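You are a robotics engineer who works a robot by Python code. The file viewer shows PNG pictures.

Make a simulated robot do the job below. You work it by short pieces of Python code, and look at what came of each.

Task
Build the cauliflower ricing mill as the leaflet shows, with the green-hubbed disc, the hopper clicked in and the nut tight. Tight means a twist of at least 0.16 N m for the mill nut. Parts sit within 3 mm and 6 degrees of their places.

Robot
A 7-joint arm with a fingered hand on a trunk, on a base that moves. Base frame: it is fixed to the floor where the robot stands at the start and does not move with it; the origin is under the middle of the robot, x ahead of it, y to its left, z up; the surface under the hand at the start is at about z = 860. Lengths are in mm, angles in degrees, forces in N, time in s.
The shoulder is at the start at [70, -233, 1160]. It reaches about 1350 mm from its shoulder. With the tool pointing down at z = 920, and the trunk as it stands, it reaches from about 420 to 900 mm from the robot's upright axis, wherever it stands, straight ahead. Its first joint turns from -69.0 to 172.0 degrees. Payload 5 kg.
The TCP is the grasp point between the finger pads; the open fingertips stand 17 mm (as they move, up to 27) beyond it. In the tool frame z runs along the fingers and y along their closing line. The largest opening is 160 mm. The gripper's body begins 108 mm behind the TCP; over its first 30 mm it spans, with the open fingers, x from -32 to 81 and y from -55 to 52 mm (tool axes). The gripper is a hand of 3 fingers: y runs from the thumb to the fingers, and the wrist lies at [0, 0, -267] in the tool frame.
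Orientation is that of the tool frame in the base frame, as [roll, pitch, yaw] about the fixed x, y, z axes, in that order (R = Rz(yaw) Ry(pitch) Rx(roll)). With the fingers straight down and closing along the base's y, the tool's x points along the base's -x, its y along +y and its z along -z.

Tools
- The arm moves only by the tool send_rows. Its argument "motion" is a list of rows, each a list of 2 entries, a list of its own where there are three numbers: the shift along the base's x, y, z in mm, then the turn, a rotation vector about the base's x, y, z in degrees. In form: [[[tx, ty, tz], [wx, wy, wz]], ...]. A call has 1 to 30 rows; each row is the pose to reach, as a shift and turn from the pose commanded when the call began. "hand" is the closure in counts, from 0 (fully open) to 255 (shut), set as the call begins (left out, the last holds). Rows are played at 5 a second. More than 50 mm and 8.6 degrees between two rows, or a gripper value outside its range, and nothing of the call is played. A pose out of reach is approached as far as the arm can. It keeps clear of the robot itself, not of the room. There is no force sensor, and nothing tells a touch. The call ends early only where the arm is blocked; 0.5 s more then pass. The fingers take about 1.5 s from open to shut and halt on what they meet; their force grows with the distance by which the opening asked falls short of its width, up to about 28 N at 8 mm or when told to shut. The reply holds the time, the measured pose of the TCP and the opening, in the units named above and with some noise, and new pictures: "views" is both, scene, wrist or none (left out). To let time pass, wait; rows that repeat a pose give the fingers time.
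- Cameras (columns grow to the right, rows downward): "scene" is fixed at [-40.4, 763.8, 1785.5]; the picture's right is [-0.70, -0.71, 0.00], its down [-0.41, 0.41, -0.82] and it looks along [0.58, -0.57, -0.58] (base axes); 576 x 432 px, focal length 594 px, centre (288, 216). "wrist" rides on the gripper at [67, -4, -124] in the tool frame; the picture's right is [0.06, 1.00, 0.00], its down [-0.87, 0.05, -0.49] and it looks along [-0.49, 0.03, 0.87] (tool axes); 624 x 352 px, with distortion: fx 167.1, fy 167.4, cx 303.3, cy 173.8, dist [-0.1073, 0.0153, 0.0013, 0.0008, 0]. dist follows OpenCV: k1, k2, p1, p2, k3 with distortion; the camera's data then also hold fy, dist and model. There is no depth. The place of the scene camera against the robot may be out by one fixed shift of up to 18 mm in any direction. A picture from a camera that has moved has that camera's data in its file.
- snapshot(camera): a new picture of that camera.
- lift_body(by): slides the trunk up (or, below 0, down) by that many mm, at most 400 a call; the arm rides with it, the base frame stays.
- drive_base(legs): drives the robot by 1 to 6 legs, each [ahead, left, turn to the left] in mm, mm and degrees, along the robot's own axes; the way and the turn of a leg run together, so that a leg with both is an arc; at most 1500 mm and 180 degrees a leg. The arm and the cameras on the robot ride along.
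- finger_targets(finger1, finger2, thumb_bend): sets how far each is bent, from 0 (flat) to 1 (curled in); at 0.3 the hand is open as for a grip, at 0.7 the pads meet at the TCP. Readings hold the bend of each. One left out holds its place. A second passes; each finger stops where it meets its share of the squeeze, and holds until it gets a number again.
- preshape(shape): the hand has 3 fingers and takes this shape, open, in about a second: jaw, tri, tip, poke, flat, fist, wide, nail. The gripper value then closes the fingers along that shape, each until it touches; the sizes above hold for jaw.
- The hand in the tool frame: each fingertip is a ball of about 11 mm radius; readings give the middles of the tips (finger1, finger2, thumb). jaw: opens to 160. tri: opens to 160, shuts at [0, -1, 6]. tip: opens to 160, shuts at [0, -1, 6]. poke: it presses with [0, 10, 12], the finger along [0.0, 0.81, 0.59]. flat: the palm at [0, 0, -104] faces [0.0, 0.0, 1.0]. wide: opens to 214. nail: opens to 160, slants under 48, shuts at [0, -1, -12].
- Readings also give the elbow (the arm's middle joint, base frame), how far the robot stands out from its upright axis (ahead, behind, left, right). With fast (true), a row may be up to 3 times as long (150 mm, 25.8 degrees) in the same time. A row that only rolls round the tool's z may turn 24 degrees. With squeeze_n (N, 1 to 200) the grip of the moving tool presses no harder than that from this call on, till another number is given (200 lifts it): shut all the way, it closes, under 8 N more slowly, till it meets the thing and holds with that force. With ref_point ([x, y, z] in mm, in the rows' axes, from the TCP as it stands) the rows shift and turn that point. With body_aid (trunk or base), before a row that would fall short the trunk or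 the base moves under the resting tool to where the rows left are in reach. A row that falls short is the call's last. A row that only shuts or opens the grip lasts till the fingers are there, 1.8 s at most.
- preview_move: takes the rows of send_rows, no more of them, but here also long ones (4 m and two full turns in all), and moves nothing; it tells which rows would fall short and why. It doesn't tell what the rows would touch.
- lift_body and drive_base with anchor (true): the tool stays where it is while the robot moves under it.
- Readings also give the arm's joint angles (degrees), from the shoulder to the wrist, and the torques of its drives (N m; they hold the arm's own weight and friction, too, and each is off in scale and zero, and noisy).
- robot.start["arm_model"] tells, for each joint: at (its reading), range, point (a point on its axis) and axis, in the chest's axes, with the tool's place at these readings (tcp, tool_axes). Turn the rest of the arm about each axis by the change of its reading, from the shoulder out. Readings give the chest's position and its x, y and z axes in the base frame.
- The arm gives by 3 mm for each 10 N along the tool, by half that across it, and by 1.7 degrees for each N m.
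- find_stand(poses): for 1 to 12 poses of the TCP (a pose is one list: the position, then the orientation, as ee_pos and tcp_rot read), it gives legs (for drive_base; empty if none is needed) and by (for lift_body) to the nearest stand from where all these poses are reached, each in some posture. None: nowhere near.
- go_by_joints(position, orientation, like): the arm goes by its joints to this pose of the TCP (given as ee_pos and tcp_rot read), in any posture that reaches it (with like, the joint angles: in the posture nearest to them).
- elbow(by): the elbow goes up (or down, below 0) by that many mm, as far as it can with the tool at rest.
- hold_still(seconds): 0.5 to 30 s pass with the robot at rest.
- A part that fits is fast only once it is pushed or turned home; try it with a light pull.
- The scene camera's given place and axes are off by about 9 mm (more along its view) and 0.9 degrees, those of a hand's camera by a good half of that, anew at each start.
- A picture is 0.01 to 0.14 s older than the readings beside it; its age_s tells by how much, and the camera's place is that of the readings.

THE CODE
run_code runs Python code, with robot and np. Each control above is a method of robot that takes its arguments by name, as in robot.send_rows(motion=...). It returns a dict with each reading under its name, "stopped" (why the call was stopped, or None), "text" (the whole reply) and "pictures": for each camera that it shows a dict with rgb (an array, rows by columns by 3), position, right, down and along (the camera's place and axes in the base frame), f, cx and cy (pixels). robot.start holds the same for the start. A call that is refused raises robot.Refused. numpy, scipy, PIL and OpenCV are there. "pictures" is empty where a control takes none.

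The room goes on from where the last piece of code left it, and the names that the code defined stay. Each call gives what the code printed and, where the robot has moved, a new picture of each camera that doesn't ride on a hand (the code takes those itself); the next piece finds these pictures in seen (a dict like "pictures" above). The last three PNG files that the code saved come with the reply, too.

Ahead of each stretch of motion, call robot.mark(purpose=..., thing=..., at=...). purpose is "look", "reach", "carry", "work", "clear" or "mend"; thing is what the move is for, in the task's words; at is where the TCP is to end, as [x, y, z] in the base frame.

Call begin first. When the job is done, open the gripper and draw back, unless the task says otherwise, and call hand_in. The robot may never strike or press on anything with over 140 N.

Request:
begin()

```text
The code runs in /workdir/runs/start0.
t: 0.0
ee_pos: [796.9, 76.3, 1121.5]
tcp_rot: [180.0, 0.0, 180.0]
opening: 159.9
shape: jaw
bend: [0.3, 0.3, 0.3]
fingertips: [[14.7, 89.7, 7.3], [-15.3, 89.5, 7.0], [0.3, -91.5, 5.2]]
joint angles: [126.3, 7.6, -109.0, 80.3, -83.7, 37.3, 68.8]
joint torques: [48.27, 6.0, 13.29, -9.45, 0.02, 0.3, -0.2]
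elbow: [529.6, -274.1, 1482.3]
trunk travel left (down, up): [-550.0, 390.0]
robot x, y, heading: [-0.9, -0.6, 0.2]
stands out: [860.0, 280.0, 280.0, 364.0]
chest position: [6.4, -1.9, 1159.6]
chest axes: [[1.0, 0.0, -0.0049], [0.0, 1.0, 0.0017], [0.0049, -0.0017, 1.0]]
at 0 s; pictures: scene
```

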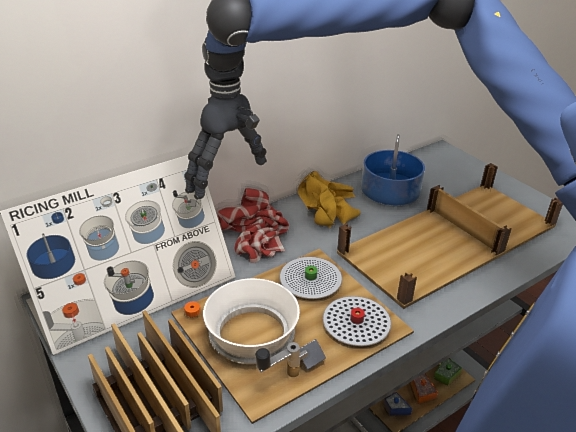

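```python
import numpy as np, cv2
from PIL import Image
print(robot.start.keys())
print(robot.start['arm_model'])
s=robot.snapshot(camera='scene'); w=robot.snapshot(camera='wrist')
print(s['text']); print(w['text'])
S0=s['pictures']['scene']; W0=w['pictures']['wrist']
print({k:v for k,v in S0.items() if k!='rgb'})
print({k:v for k,v in W0.items() if k!='rgb'})
def up(img,name,box=None,k=3):
    a=img if box is None else img[box[1]:box[3],box[0]:box[2]]
    Image.fromarray(a).resize((int(a.shape[1]*k),int(a.shape[0]*k)),Image.LANCZOS).save(name)
up(S0['rgb'],'leaf.png',(0,150,240,360),5)
up(S0['rgb'],'parts.png',(160,230,420,430),5)
up(W0['rgb'],'w.png',None,2)
```

```text
dict_keys(['stopped', 'text', 't', 'ee_pos', 'tcp_rot', 'opening', 'shape', 'bend', 'fingertips', 'joint angles', 'joint torques', 'elbow', 'trunk travel left (down, up)', 'robot x, y, heading', 'stands out', 'chest position', 'chest axes', 'pictures', 'arm_model'])
{'at': [126.27, 7.58, -108.95, 80.35, -83.68, 37.33, 68.77], 'range': [[-66.0, 170.0], [-23.0, 147.0], [-147.0, 147.0], [2.0, 144.0], [-84.0, 84.0], [-115.0, 115.0], [-172.0, 172.0]], 'point': [[64.3, -143.3, 1.1], [64.3, -231.2, 1.3], [198.5, -253.3, 100.7], [522.6, -269.4, 325.8], [729.8, 102.4, 312.2], [783.7, 81.5, 237.8], [784.2, 81.3, 182.8]], 'axis': [[0.0, -1.0, 0.0017], [0.5955, -0.0014, -0.8034], [0.7964, -0.1309, 0.5905], [-0.5288, 0.3233, 0.7848], [0.7358, -0.2862, 0.6137], [0.3622, 0.9321, 0.0003], [0.0087, -0.003, -1.0]], 'slides': [False, False, False, False, False, False, False], 'tcp': [786.0, 80.7, -28.9], 'tool_axes': [[-1.0, 0.0002, -0.0087], [0.0002, 1.0, -0.003], [0.0087, -0.003, -1.0]]}
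taken
taken
{'position': array([ -40.4,  763.8, 1785.5]), 'right': array([-0.7023, -0.7119,  0.    ]), 'down': array([-0.4106,  0.4051, -0.8169]), 'along': array([ 0.5815, -0.5737, -0.5767]), 'f': 593.5, 'cx': 288.0, 'cy': 216.0, 'age_s': 0.061}
{'position': array([ 731.4,   72.4, 1248.1]), 'right': array([-6.200e-02,  9.981e-01,  7.000e-04]), 'down': array([0.8701, 0.0537, 0.49  ]), 'along': array([ 0.489 ,  0.031 , -0.8717]), 'f': 167.1, 'cx': 303.3, 'cy': 173.8, 'fy': 167.4, 'dist': array([-0.1073,  0.0153,  0.0013,  0.0008,  0.    ]), 'model': 'radial', 'age_s': 0.018}
at 0 s; pictures: leaf.png, parts.png, w.png
```

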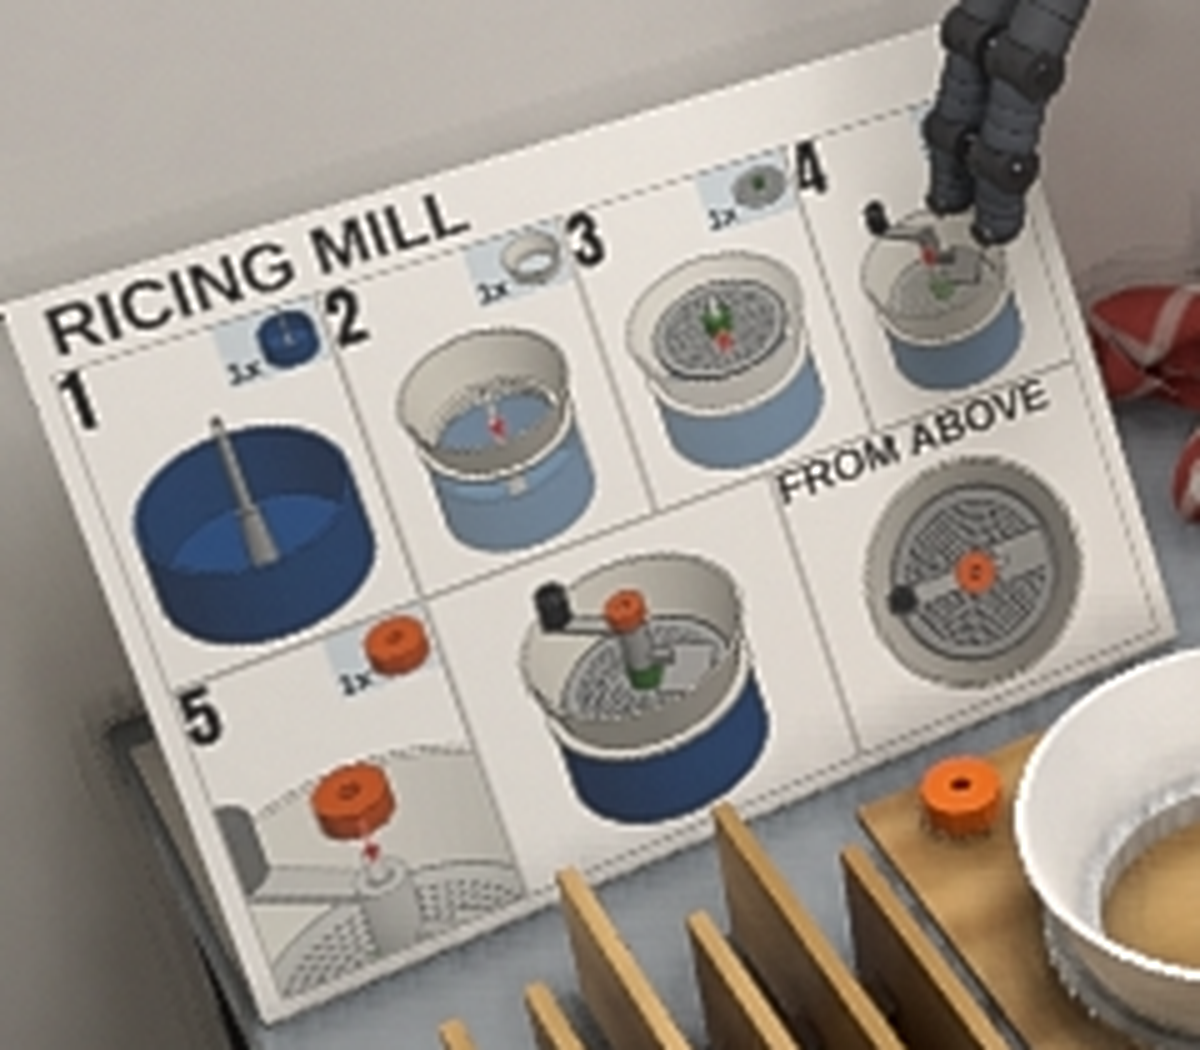

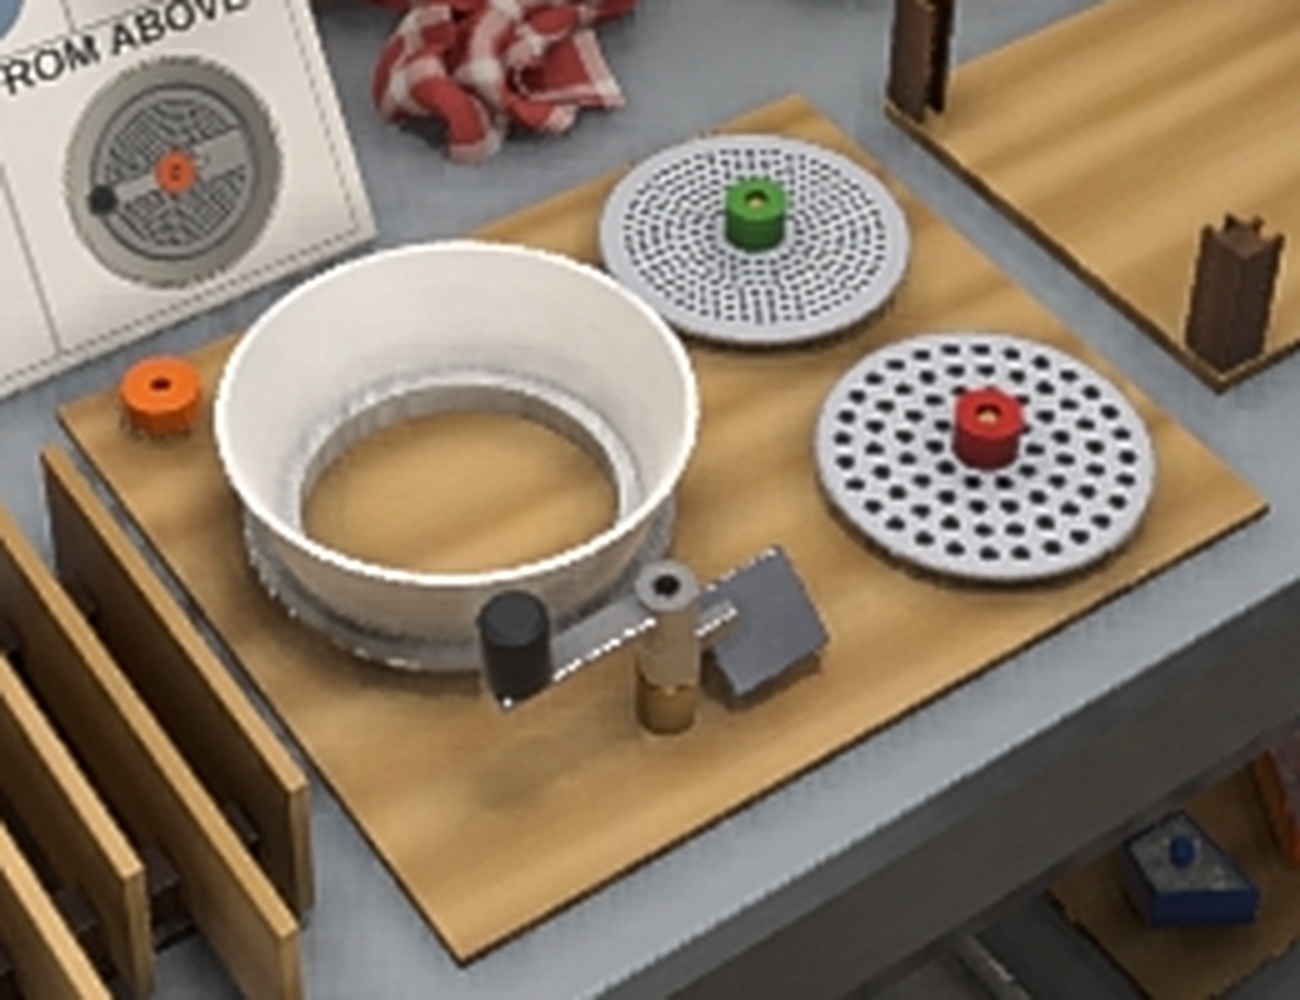

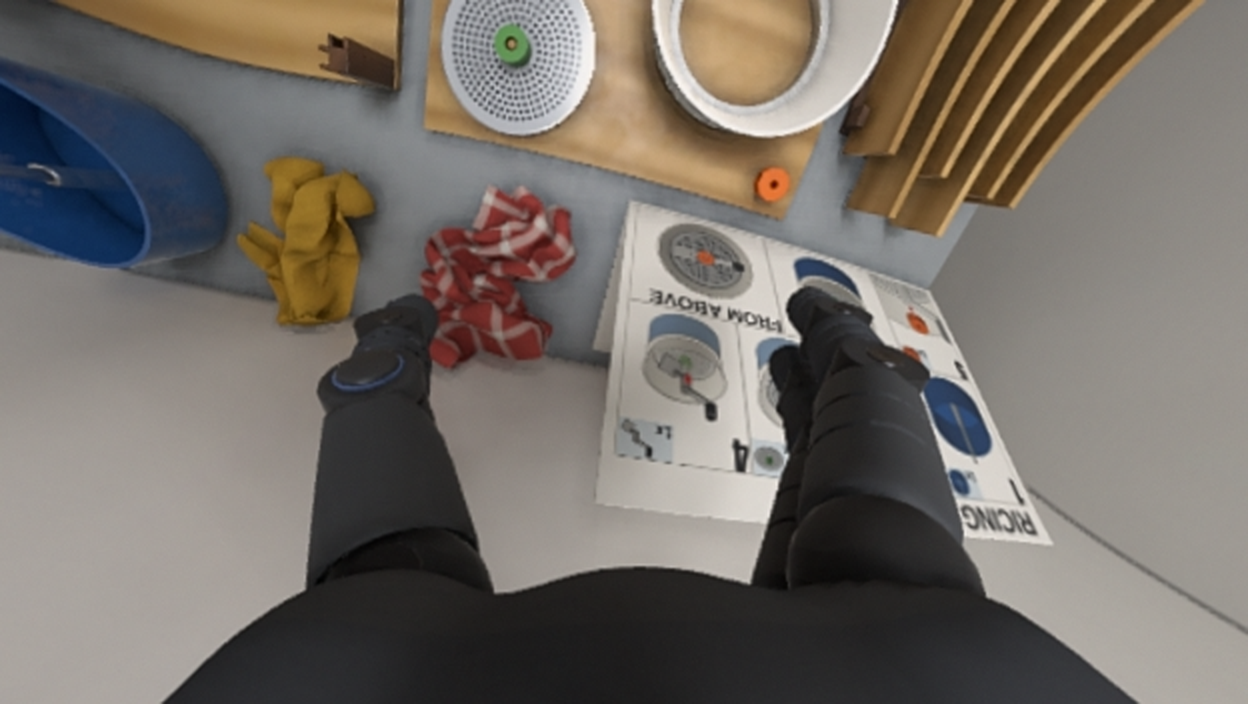

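```python
def avg(cam,n=8):
    ps=[robot.snapshot(camera=cam)['pictures'][cam] for i in range(n)]
    p=dict(ps[-1]); p['rgb']=np.mean([q['rgb'].astype(float) for q in ps],0).round().astype(np.uint8)
    for k in ['position','right','down','along']:
        p[k]=np.mean([q[k] for q in ps],0)
    return p
def Rcam(p):
    R=np.array([p['right'],p['down'],p['along']],float)
    u,s,vt=np.linalg.svd(R); return u@vt
def proj(p,X):
    X=np.atleast_2d(np.array(X,float))
    c=(X-np.array(p['position']))@Rcam(p).T
    x=c[:,0]/c[:,2]; y=c[:,1]/c[:,2]
    if 'dist' in p:
        k1,k2,p1,p2,k3=p['dist']; r2=x*x+y*y; d=1+k1*r2+k2*r2*r2+k3*r2**3
        x,y=x*d+2*p1*x*y+p2*(r2+2*x*x), y*d+p1*(r2+2*y*y)+2*p2*x*y
    return np.c_[p['f']*x+p['cx'],p.get('fy',p['f'])*y+p['cy']]
def ray(p,uv):
    u,v=uv
    xd=(u-p['cx'])/p['f']; yd=(v-p['cy'])/p.get('fy',p['f'])
    x,y=xd,yd
    if 'dist' in p:
        k1,k2,p1,p2,k3=p['dist']
        from scipy.optimize import fsolve
        def f(q):
            x,y=q;r2=x*x+y*y; d=1+k1*r2+k2*r2*r2+k3*r2**3
            return [x*d+2*p1*x*y+p2*(r2+2*x*x)-xd, y*d+p1*(r2+2*y*y)+2*p2*x*y-yd]
        x,y=fsolve(f,[xd,yd])
    d=Rcam(p).T@np.array([x,y,1.]); return d/np.linalg.norm(d)
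def onz(p,uv,z):
    d=ray(p,uv); o=np.array(p['position'],float); return o+d*(z-o[2])/d[2]
def tri(obs):
    A=np.zeros((3,3));b=np.zeros(3)
    for p,uv in obs:
        d=ray(p,uv);M=np.eye(3)-np.outer(d,d);A+=M;b+=M@np.array(p['position'])
    X=np.linalg.solve(A,b)
    return X,[np.round(proj(p,X)[0]-np.array(uv),1) for p,uv in obs]
def crop(p,name,box,k=6,grid=10,pts=None,gam=1.0):
    img=p['rgb'] if isinstance(p,dict) else p
    x0,y0,x1,y1=box
    a=img[y0:y1,x0:x1]
    if gam!=1: a=(255*(a/255.)**gam).astype(np.uint8)
    a=np.array(Image.fromarray(a).resize((a.shape[1]*k,a.shape[0]*k),Image.BICUBIC))
    if grid:
        for x in range((x0//grid+1)*grid,x1,grid):
            X=int((x-x0+.5)*k); cv2.line(a,(X,0),(X,8),(255,255,0),1); cv2.putText(a,str(x),(X-12,20),0,0.38,(255,255,0),1)
        for y in range((y0//grid+1)*grid,y1,grid):
            Y=int((y-y0+.5)*k); cv2.line(a,(0,Y),(8,Y),(255,255,0),1); cv2.putText(a,str(y),(10,Y+4),0,0.38,(255,255,0),1)
    if pts is not None:
        for q in pts:
            if np.all(np.abs(q)<1e4): cv2.circle(a,(int((q[0]-x0+.5)*k),int((q[1]-y0+.5)*k)),1,(255,0,255),-1)
    Image.fromarray(a).save(name)
np.set_printoptions(suppress=True,precision=2,linewidth=150)
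S0=avg('scene',10); W0=avg('wrist',10)
crop(S0,'a.png',(340,120,450,220),10)
crop(S0,'b.png',(175,265,345,390),8)
crop(S0,'c.png',(60,160,230,330),8,grid=0)
```

```text
at 0 s; pictures: a.png, b.png, c.png
```

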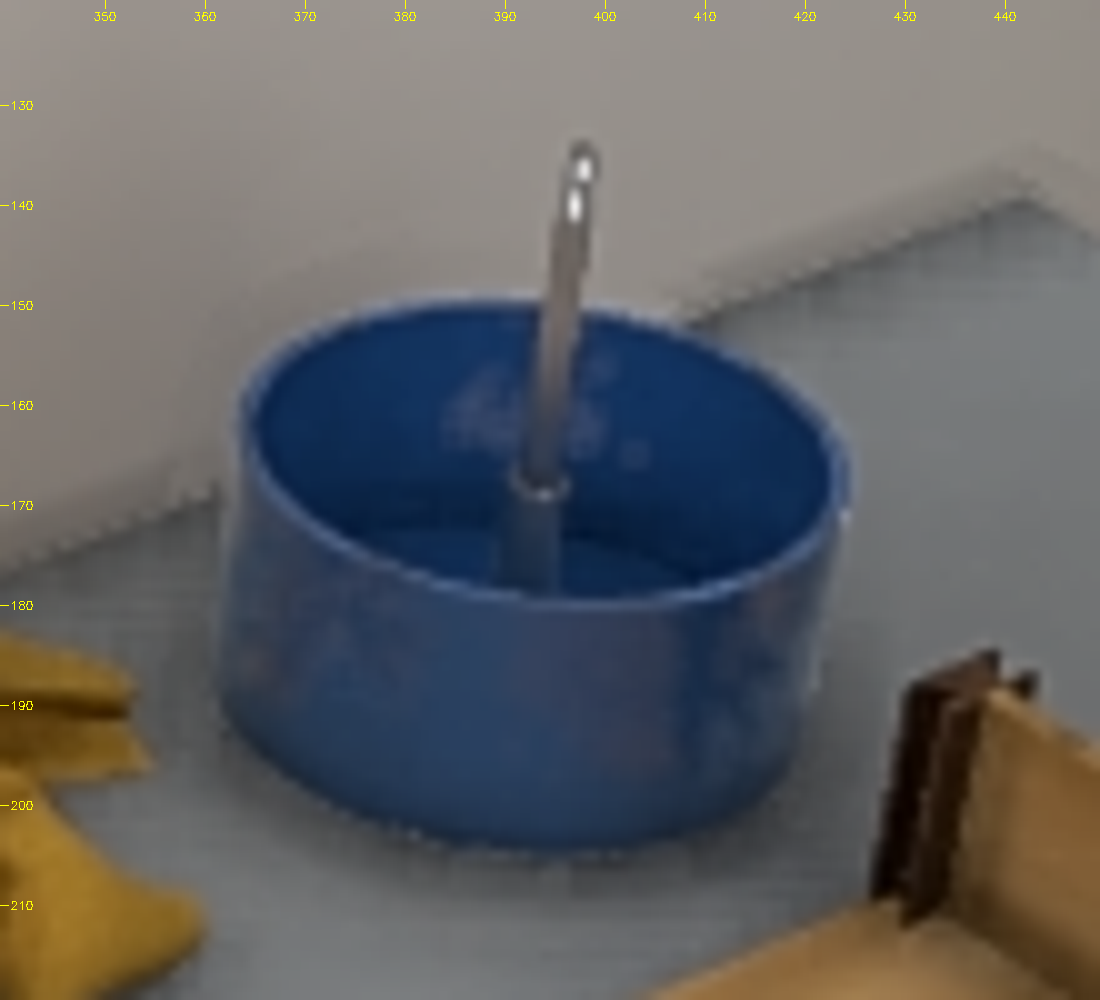

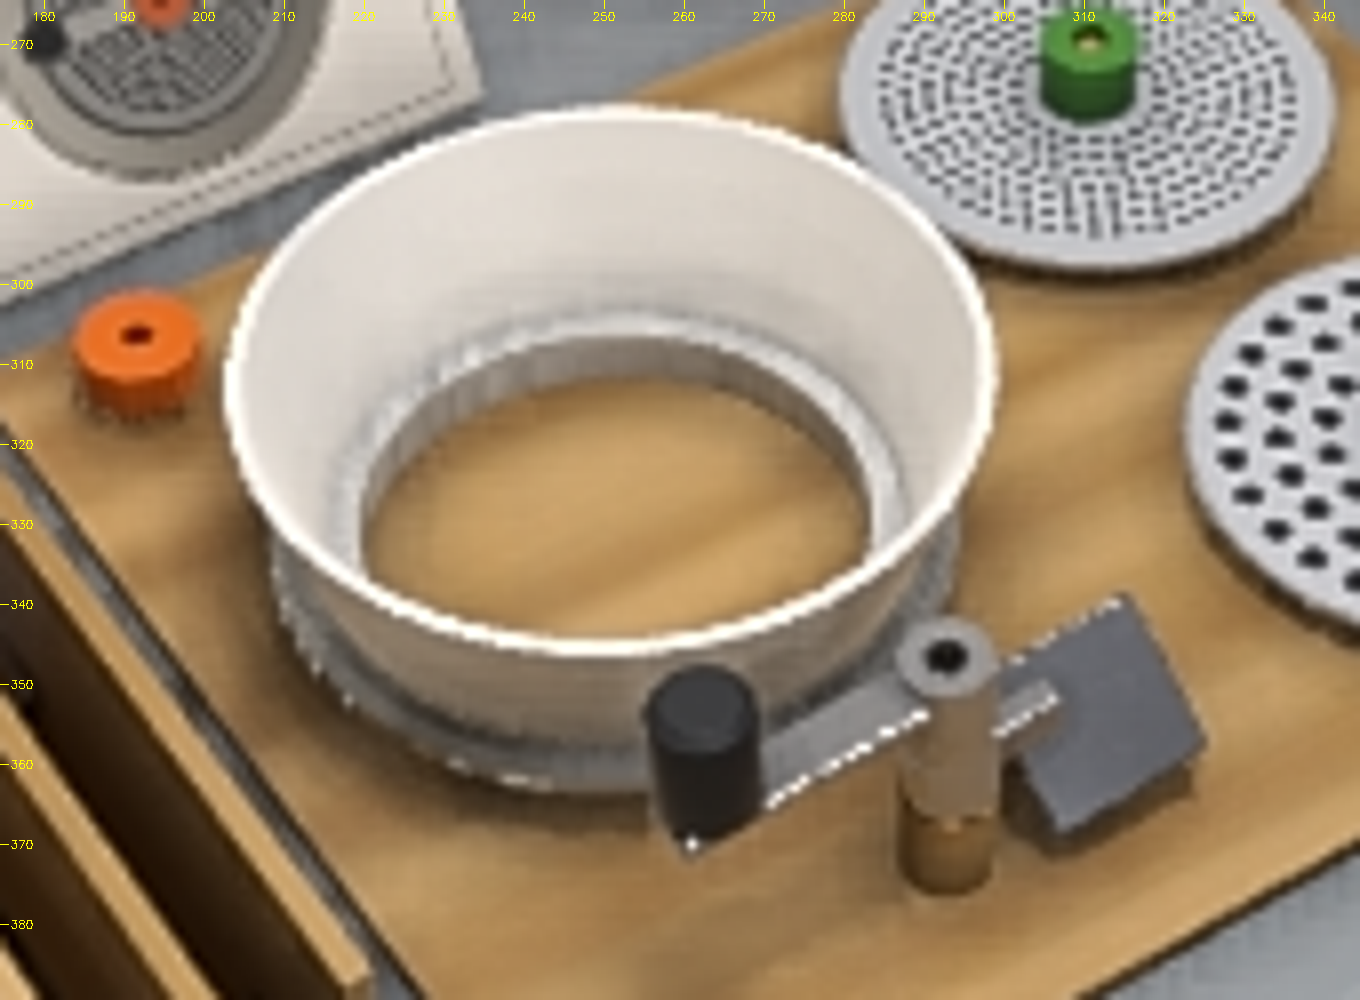

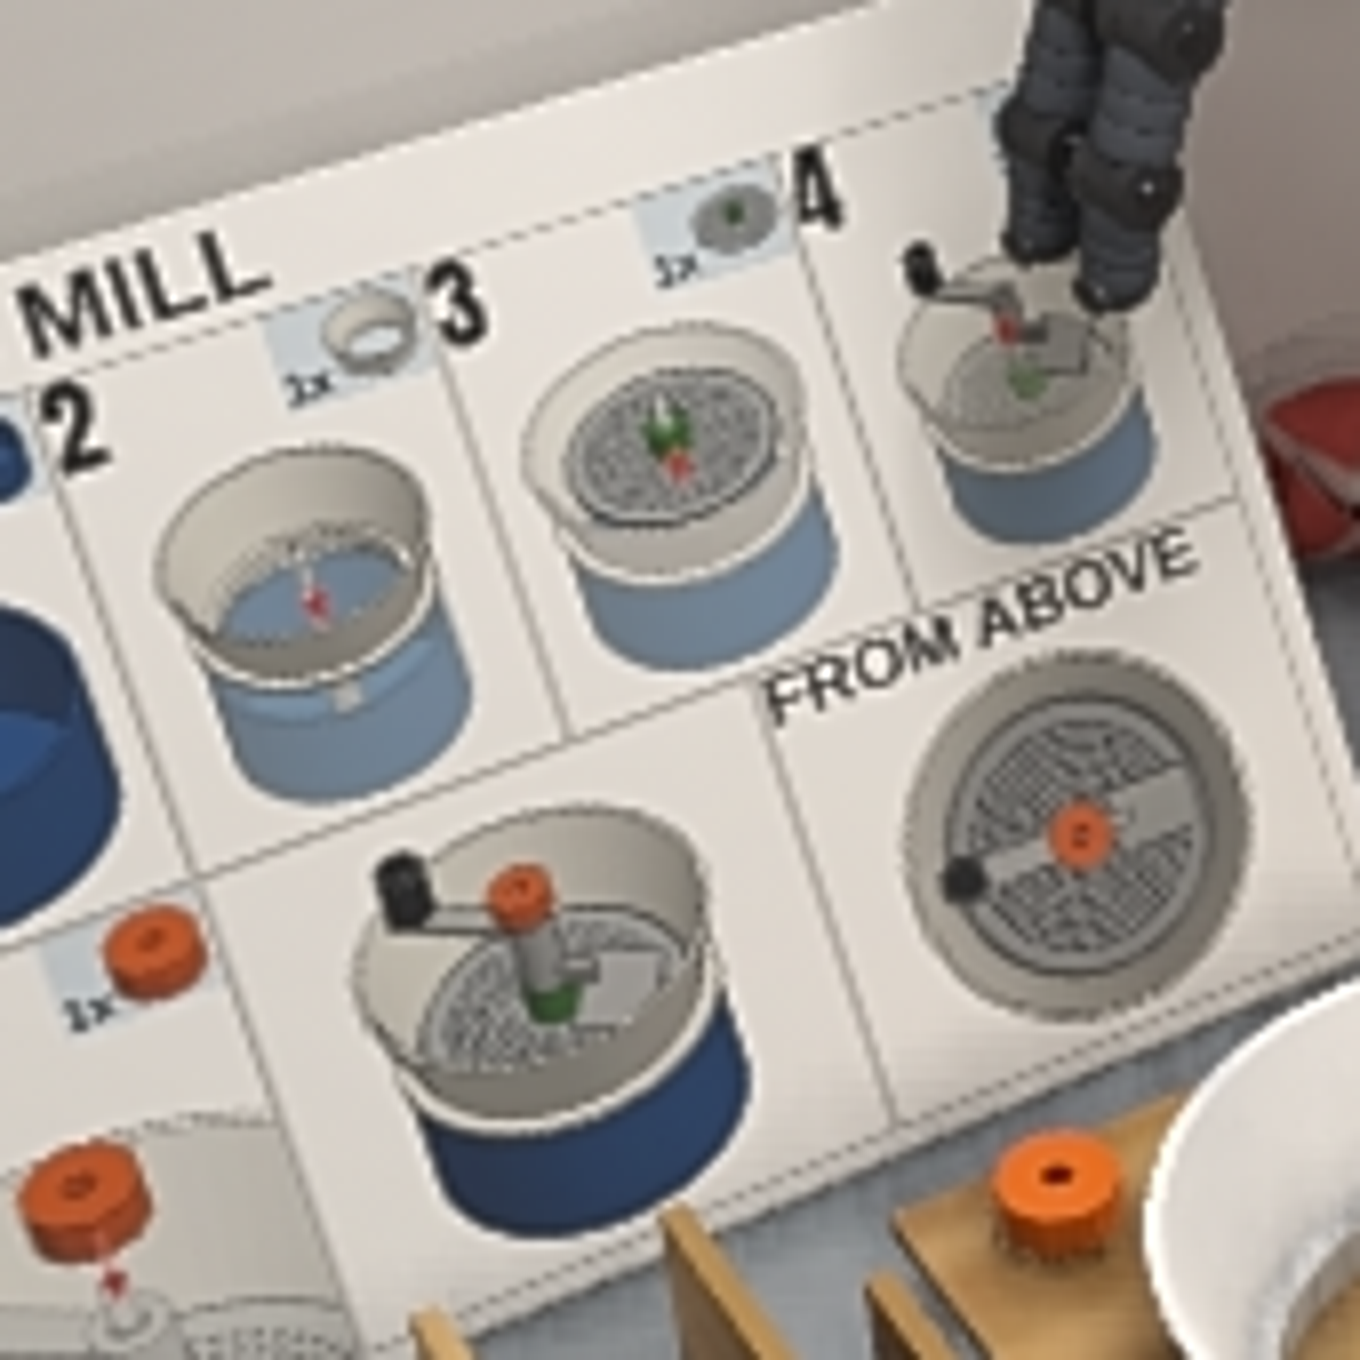

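```python
crop(W0,'a.png',(200,0,460,120),5)
crop(W0,'b.png',(0,10,140,150),8,gam=0.7)
crop(S0,'c.png',(270,245,420,355),8)
```

```text
at 0 s; pictures: a.png, b.png, c.png
```

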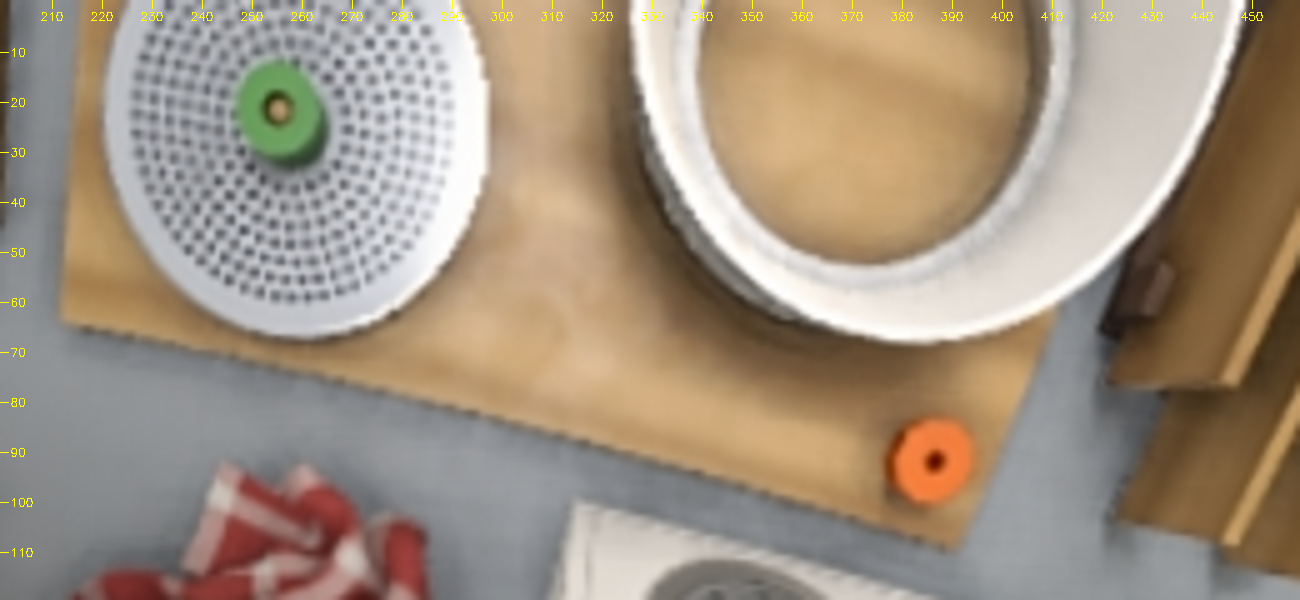

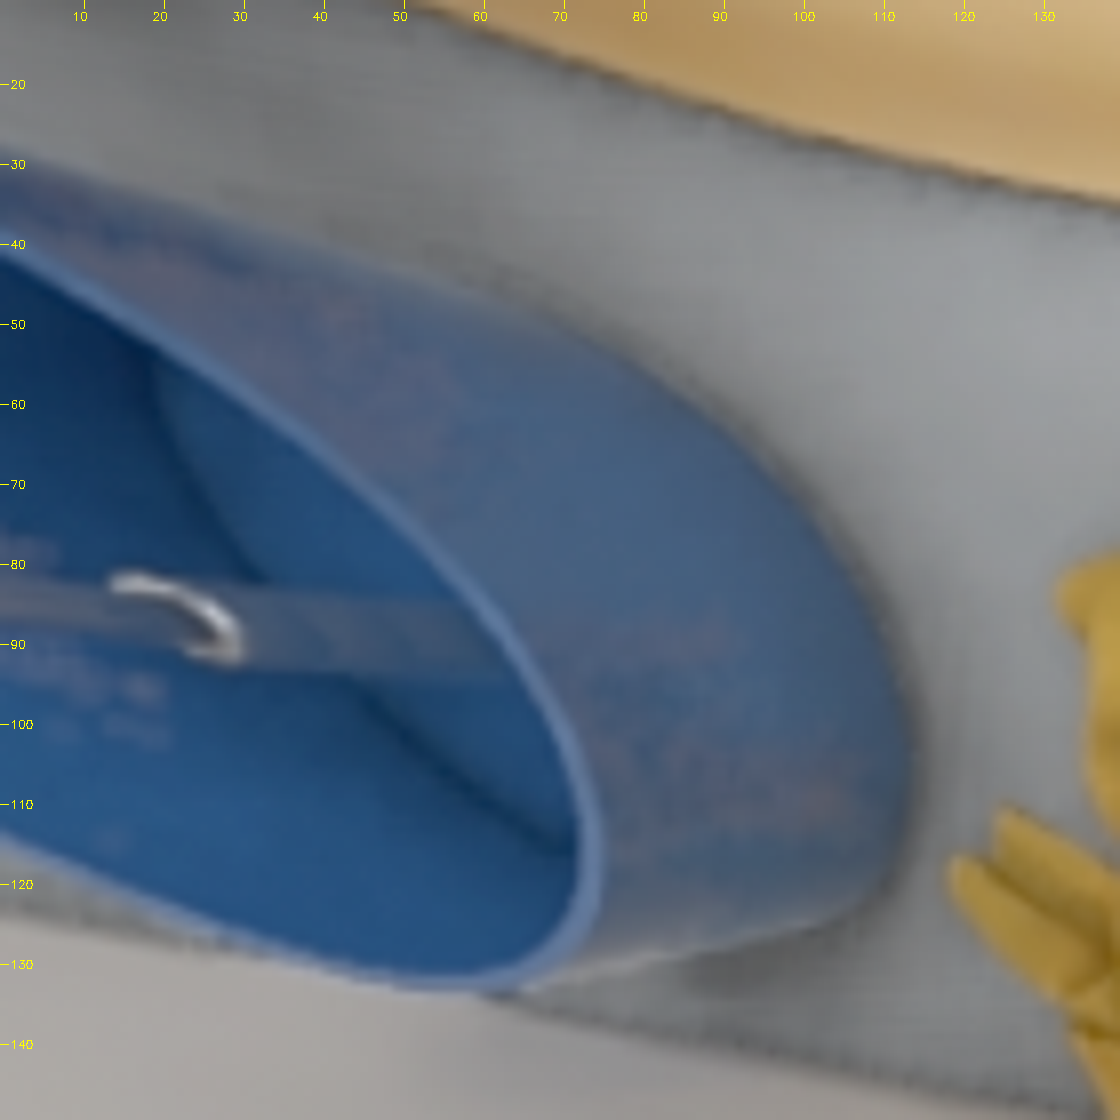

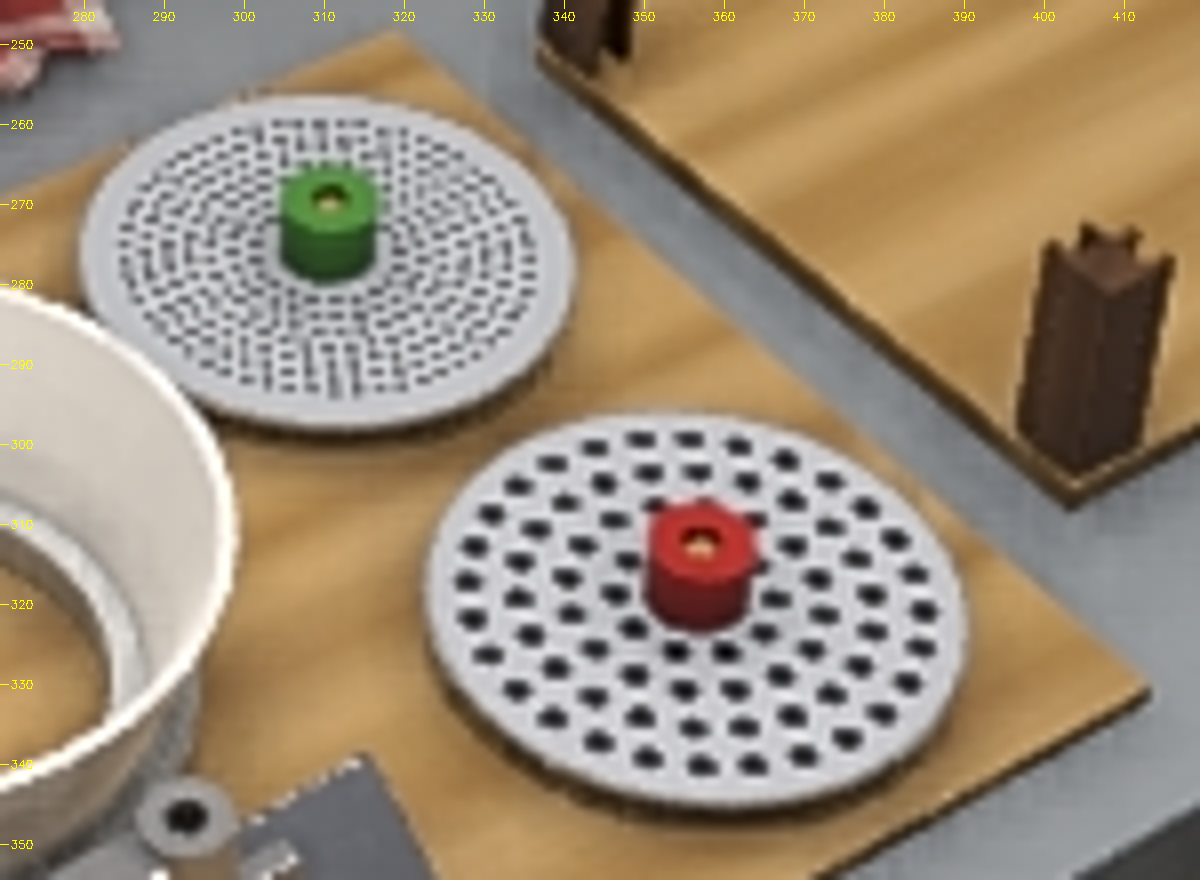

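```python
for n,a,b in [('hub',(310.6,269.3),(255.2,21.2)),('nut',(191.6,306.3),(386.6,91.7)),('trayFR',(318.7,248.5),(211.5,64)),('trayFL',(171.8,311.6),(391.3,109.5)),('shoulder',(393.5,167.8),(21,86.5)),('leafBR',(234.7,277),(315,100))]:
    print(n,*tri([(S0,a),(W0,b)]))
for z in (860,865):
  print(z,[onz(S0,u,z) for u in [(413,331),(252.5,423)]])
```

```text
hub [646.92  -0.24 919.88] [array([ 4.6, -2.1]), array([6.3, 4.6])]
nut [745.79 252.03 895.19] [array([8.2, 2.3]), array([4.8, 7.6])]
trayFR [707.61 -91.56 895.75] [array([ 3.8, -2.3]), array([5.8, 2.6])]
trayFL [781.06 282.1  873.87] [array([7.7, 2.9]), array([4. , 6.8])]
shoulder [ 745.59 -412.23  967.22] [array([ 0. , -0.1]), array([0.6, 0. ])]
leafBR [773.69 110.72 878.63] [array([7.1, 0.5]), array([5.2, 6. ])]
860 [array([405.4 , -48.51, 860.  ]), array([475.52, 345.07, 860.  ])]
865 [array([402.99, -44.13, 865.  ]), array([472.73, 347.33, 865.  ])]
at 0 s; pictures: none, as the robot has not moved
```

```python
from scipy.spatial.transform import Rotation as Rot
def RT(rpy): return Rot.from_euler('xyz',rpy,degrees=True).as_matrix()
st=robot.start
print(s.keys())
def tips(r): 
    return np.array(r['ee_pos'])+np.array(r['fingertips'])@RT(r['tcp_rot']).T
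T=tips(st); print(T)
def sphere(p,c,r,n=40):
    d=c-np.array(p['position']); d/=np.linalg.norm(d)
    a=np.cross(d,[0,0,1.]); a/=np.linalg.norm(a); b=np.cross(d,a)
    t=np.linspace(0,2*np.pi,n,endpoint=False)
    return proj(p,c+r*(np.outer(np.cos(t),a)+np.outer(np.sin(t),b)))
crop(S0,'a.png',(170,80,290,210),8,pts=np.vstack([sphere(S0,c,11) for c in T]),gam=0.6)
crop(W0,'b.png',(150,120,480,240),4,pts=np.vstack([sphere(W0,c,11) for c in T]),gam=0.6)
print(proj(S0,T),proj(W0,T))
```

```text
dict_keys(['stopped', 'text', 'taken', 'pictures'])
[[ 782.2  166.  1114.2]
 [ 812.2  165.8 1114.5]
 [ 796.6  -15.2 1116.3]]
[[213.28 200.53]
 [204.21 194.63]
 [273.03 165.39]] [[403.48 155.66]
 [393.16 183.93]
 [201.69 159.92]]
at 0 s; pictures: a.png, b.png
```

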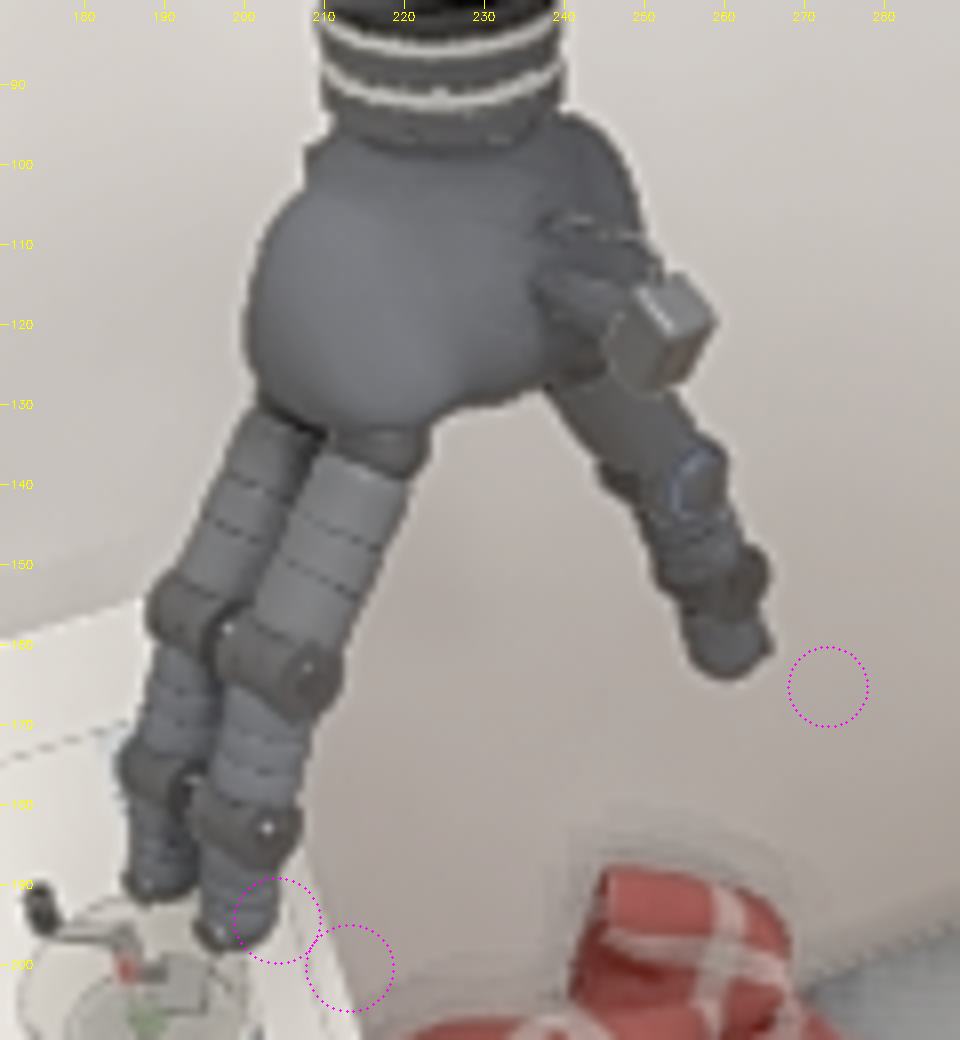

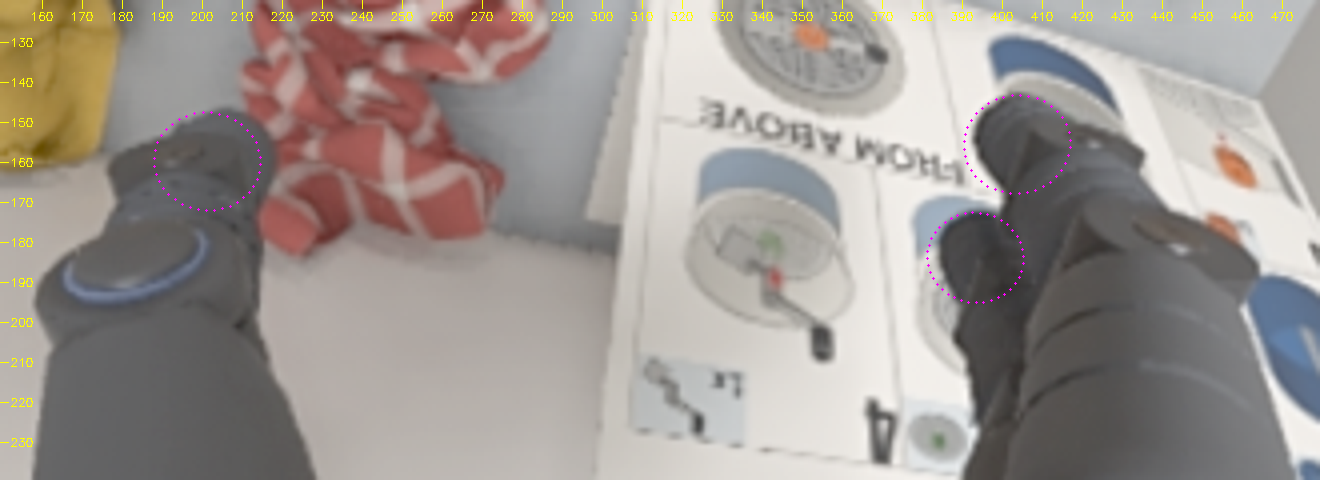

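```python
for i in range(4):
    w=robot.snapshot(camera='wrist'); p=w['pictures']['wrist']; print(p['position'],p['right'],p['along'],p['age_s'])
print(w)
```

```text
[ 731.4   72.4 1248.1] [-0.06  1.    0.  ] [ 0.49  0.03 -0.87] 0.018
[ 731.4   72.4 1248.1] [-0.06  1.    0.  ] [ 0.49  0.03 -0.87] 0.018
[ 731.4   72.4 1248.1] [-0.06  1.    0.  ] [ 0.49  0.03 -0.87] 0.018
[ 731.4   72.4 1248.1] [-0.06  1.    0.  ] [ 0.49  0.03 -0.87] 0.018
{'stopped': None, 'text': 'taken', 'taken': '', 'pictures': {'wrist': {'position': array([ 731.4,   72.4, 1248.1]), 'right': array([-0.06,  1.  ,  0.  ]), 'down': array([0.87, 0.05, 0.49]), 'along': array([ 0.49,  0.03, -0.87]), 'f': 167.1, 'cx': 303.3, 'cy': 173.8, 'fy': 167.4, 'dist': array([-0.11,  0.02,  0.  ,  0.  ,  0.  ]), 'model': 'radial', 'age_s': 0.018, 'rgb': array([[[ 59,  60,  58],
        [ 60,  59,  58],
        [ 59,  58,  57],
        ...,
        [127, 126, 121],
        [127, 126, 122],
        [129, 127, 122]],

       [[ 61,  61,  60],
        [ 61,  61,  60],
        [ 60,  59,  59],
        ...,
        [130, 128, 124],
        [129, 127, 123],
        [129, 127, 121]],

       [[ 62,  63,  63],
        [ 62,  62,  62],
        [ 60,  59,  59],
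        ...,
        [129, 126, 122],
        [130, 127, 123],
        [129, 126, 121]],

       ...,

       [[172, 166, 163],
        [172, 167, 163],
        [173, 167, 163],
        ...,
        [175, 170, 163],
        [174, 169, 162],
        [175, 171, 164]],

       [[171, 166, 162],
        [172, 166, 162],
        [173, 167, 163],
        ...,
        [174, 169, 162],
        [174, 169, 163],
        [173, 169, 162]],

       [[170, 166, 162],
        [171, 166, 162],
        [173, 167, 162],
        ...,
        [176, 171, 164],
        [175, 170, 164],
        [175, 170, 164]]], shape=(352, 624, 3), dtype=uint8)}}}
at 0 s; pictures: none, as the robot has not moved
```

```python
from scipy.optimize import least_squares
def corr(p,q):
    # q: rotvec(deg, camera frame), shift (camera frame)
    R=Rcam(p); R2=Rot.from_rotvec(np.radians(q[:3])).as_matrix()@R
    o=dict(p); o['position']=np.array(p['position'])+R.T@np.array(q[3:6]); o['right'],o['down'],o['along']=R2
    return o
L={'hub':[('S',(310.6,269.3)),('W0',(255.2,21.2))],'nut':[('S',(191.6,306.3)),('W0',(386.6,91.7))],
 'trayFR':[('S',(318.7,248.5)),('W0',(211.5,64))],'trayFL':[('S',(171.8,311.6)),('W0',(391.3,109.5))],
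 'shoulder':[('S',(393.5,167.8)),('W0',(21,86.5))],'leafBR':[('S',(234.7,277)),('W0',(315,100))]}
K=[('S',T[0],(199,193.3),1),('S',T[1],(189.8,187.5),1),('S',T[2],(260.3,159.3),1),('W0',T[0],(405.5,155.5),1.5),('W0',T[1],(395.5,184),1.5),('W0',T[2],(205,159.5),1.5)]
P={'S':S0,'W0':W0}
def cams(x): return {k:corr(p,x[:6] if k=='S' else x[6:12]) for k,p in P.items()}
names=list(L)
def res(x):
    C=cams(x); r=[x[:3]/0.6,x[3:6]/10,x[6:9]/0.35,x[9:12]/3]
    for i,n in enumerate(names):
        X=x[12+3*i:15+3*i]
        for c,uv in L[n]: r.append((proj(C[c],X)[0]-uv)/0.6)
        if n.startswith('tray'): r.append([(X[2]-864)/4])
        if n=='leafBR': r.append([(X[2]-861)/4])
    for c,X,uv,sg in K: r.append((proj(C[c],X)[0]-uv)/sg)
    return np.concatenate(r)
x0=np.r_[np.zeros(12),np.concatenate([tri([(P[c],uv) for c,uv in L[n]])[0] for n in names])]
o=least_squares(res,x0); xs=o.x; print(xs[:12],o.cost); print(np.round(o.fun,1))
for i,n in enumerate(names): print(n,xs[12+3*i:15+3*i])
C=cams(xs); Sc=C['S']; Wc=C['W0']
def circ(c,r,n=90):
    t=np.linspace(0,2*np.pi,n,endpoint=False); return np.array(c)+r*np.c_[np.cos(t),np.sin(t),0*t]
def fitcirc(obs,x0,z=None):
    def f(x):
        zz=x[2] if z is None else z
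        return np.concatenate([[np.hypot(*(onz(p,uv,zz)[:2]-x[:2]))-x[3] for uv in U] for p,U in obs]+[[0 if z is None else x[2]-z]])
    o=least_squares(f,x0); return o.x,np.round(o.fun,1)
print('hopper rim',*fitcirc([(Sc,[(202.4,312),(252,277.4),(299.3,310),(248,346.5),(220,339.5),(285,335.5),(215,288.8),(285,286)]),(Wc,[(326,3),(384,68),(448.5,2),(350,58),(420,54.5)])],[650,200,920,90]))
print('bowl rim',*fitcirc([(Sc,[(363.2,161.5),(389,149.1),(424.6,167),(399,180.5),(375,175.3),(415,156)]),(Wc,[(0,38),(40,65),(75,116),(55,133.5),(0,115.5)])],[760,-420,930,75]))
```

```text
[ 0.09 -0.84  0.77 11.08  9.87  2.73 -0.03 -0.05 -0.15 -2.59  0.14 -0.44] 4.511236279799127
[ 0.2 -1.4  1.3  1.1  1.   0.3 -0.1 -0.1 -0.4 -0.9  0.  -0.1 -0.3  0.1 -0.2 -0.1  0.6  0.2  0.3  0.5 -0.  -0.1  0.  -0.  -0.2 -0.2 -0.1 -0.2 -0.2
  0.1  0.1 -0.4  0.1 -0.2 -0.1  0.  -0.1 -0.1  0.   0.1  0.2  0.3  0.  -0.2  0.2  0.1 -0.1 -0.2 -0.3 -0.4  0.4]
hub [633.57 -18.38 896.34]
nut [733.49 242.31 884.52]
trayFR [ 699.83 -120.39  863.28]
trayFL [768.6  271.79 864.45]
shoulder [ 746.12 -474.37  932.02]
leafBR [763.73  98.08 861.14]
hopper rim [601.24 191.25 934.23  97.05] [-0.4  0.1 -0.3  0.8  0.8 -0.   1.2  1.4 -2.  -1.4 -1.2  1.1 -0.   0. ]
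bowl rim [ 745.79 -471.2   944.15   85.25] [-1.1  1.4  0.1  0.3 -0.5 -1.3  0.5 -0.1  0.6 -0.1  0.1  0. ]
at 0 s; pictures: none, as the robot has not moved
```

```python
def onplane(p,uv,n,pt):
    d=ray(p,uv); o=np.array(p['position'],float); n=np.array(n,float); return o+d*((np.array(pt)-o)@n)/(d@n)
E=np.array(st['ee_pos']); Rm=RT(st['tcp_rot'])
def tool(X): return (np.array(X)-E)@Rm
for nm,uv,xt in [('k1',(208.7,163.5),29),('k2',(203.6,183),28),('tip',(199,193.3),15),('base',(216,136),15),('k1c',(205,163),15),('k2c',(200.5,182.5),15)]:
    print(nm,tool(onplane(Sc,uv,[1,0,0],E+Rm@[xt,0,0])))
for nm,uv,xt in [('k1',(441.5,179),29),('k2',(424,155),28),('tk1',(183.5,184),14),('tk2',(196,157),12)]:
    print(nm,tool(onplane(Wc,uv,[1,0,0],E+Rm@[xt,0,0])))
print('ledge inner',*fitcirc([(Sc,[(219.5,331),(253,306.3),(283.5,328),(232,312),(273,311)]),(Wc,[(339,14),(372,52.8),(408.5,10),(350,44),(397,43)])],[600,190,880,65]))
print('bottom inner',*fitcirc([(Sc,[(256,311.5),(232,318),(275,317)]),(Wc,[(339,14),(372,52),(405.5,10)])],[600,190,865,65],z=864))
print('flange',*fitcirc([(Sc,[(208.3,336),(218,352),(240,362.5),(255,363.5),(294.5,332)]),(Wc,[(340,51),(352,61.5)])],[600,190,875,85]))
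print('disc',*fitcirc([(Sc,[(279.5,276),(310,256.3),(341.5,278),(312,298.3)]),(Wc,[(220.3,22),(260,67),(297.5,25)])],[633,-18,875,72]))
for z in (900,915,925): print(z,'crank hub',onz(Sc,(292.6,346.5),z),'knob',onz(Sc,(262.3,353.3),z+30))
print('peg',onz(Sc,(292.6,372),864))
print('spindle top',onplane(Sc,(397.8,133.8),[0.6,-0.8,0],[746,-472,0]))
print('wall',[onz(Sc,u,860) for u in [(340,177),(410,152),(442,139.5)]])
crop(S0,'a.png',(180,125,280,205),12,gam=0.55)
```

```text
k1 [ 29.    71.3  -61.64]
k2 [ 28.    86.27 -22.43]
tip [15.   90.09  6.51]
base [  15.     38.67 -105.09]
k1c [ 15.    69.84 -56.22]
k2c [ 15.    84.34 -16.81]
k1 [ 29.    66.27 -59.88]
k2 [ 28.    81.1  -24.18]
tk1 [ 14.   -69.74 -53.58]
tk2 [ 12.   -85.67 -13.81]
ledge inner [601.82 190.32 879.39  65.35] [ 0.5 -0.4  0.3 -1.1  1.8 -1.3 -0.6 -1.6  0.2  2.2  0. ]
bottom inner [598.81 190.36 864.    65.59] [ 1.7  0.2  2.9 -4.1 -1.1  0.3  0. ]
flange [600.62 191.56 877.14  88.53] [ 0.4 -0.9 -0.1  0.7 -0.1 -0.7  0.8  0. ]
disc [632.96 -18.19 875.66  72.  ] [-1.6  1.1 -0.1  0.7 -1.1  0.8  0.2  0. ]
900 crank hub [495.98 177.9  900.  ] knob [504.5  250.22 930.  ]
915 crank hub [486.62 187.84 915.  ] knob [494.65 259.23 945.  ]
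925 crank hub [480.37 194.46 925.  ] knob [488.09 265.24 955.  ]
peg [472.44 200.38 864.  ]
spindle top [ 746.22 -471.84 1038.33]
wall [array([ 889.5 , -418.63,  860.  ]), array([ 837.12, -696.45,  860.  ]), array([ 814.64, -844.35,  860.  ])]
at 0 s; pictures: a.png
```

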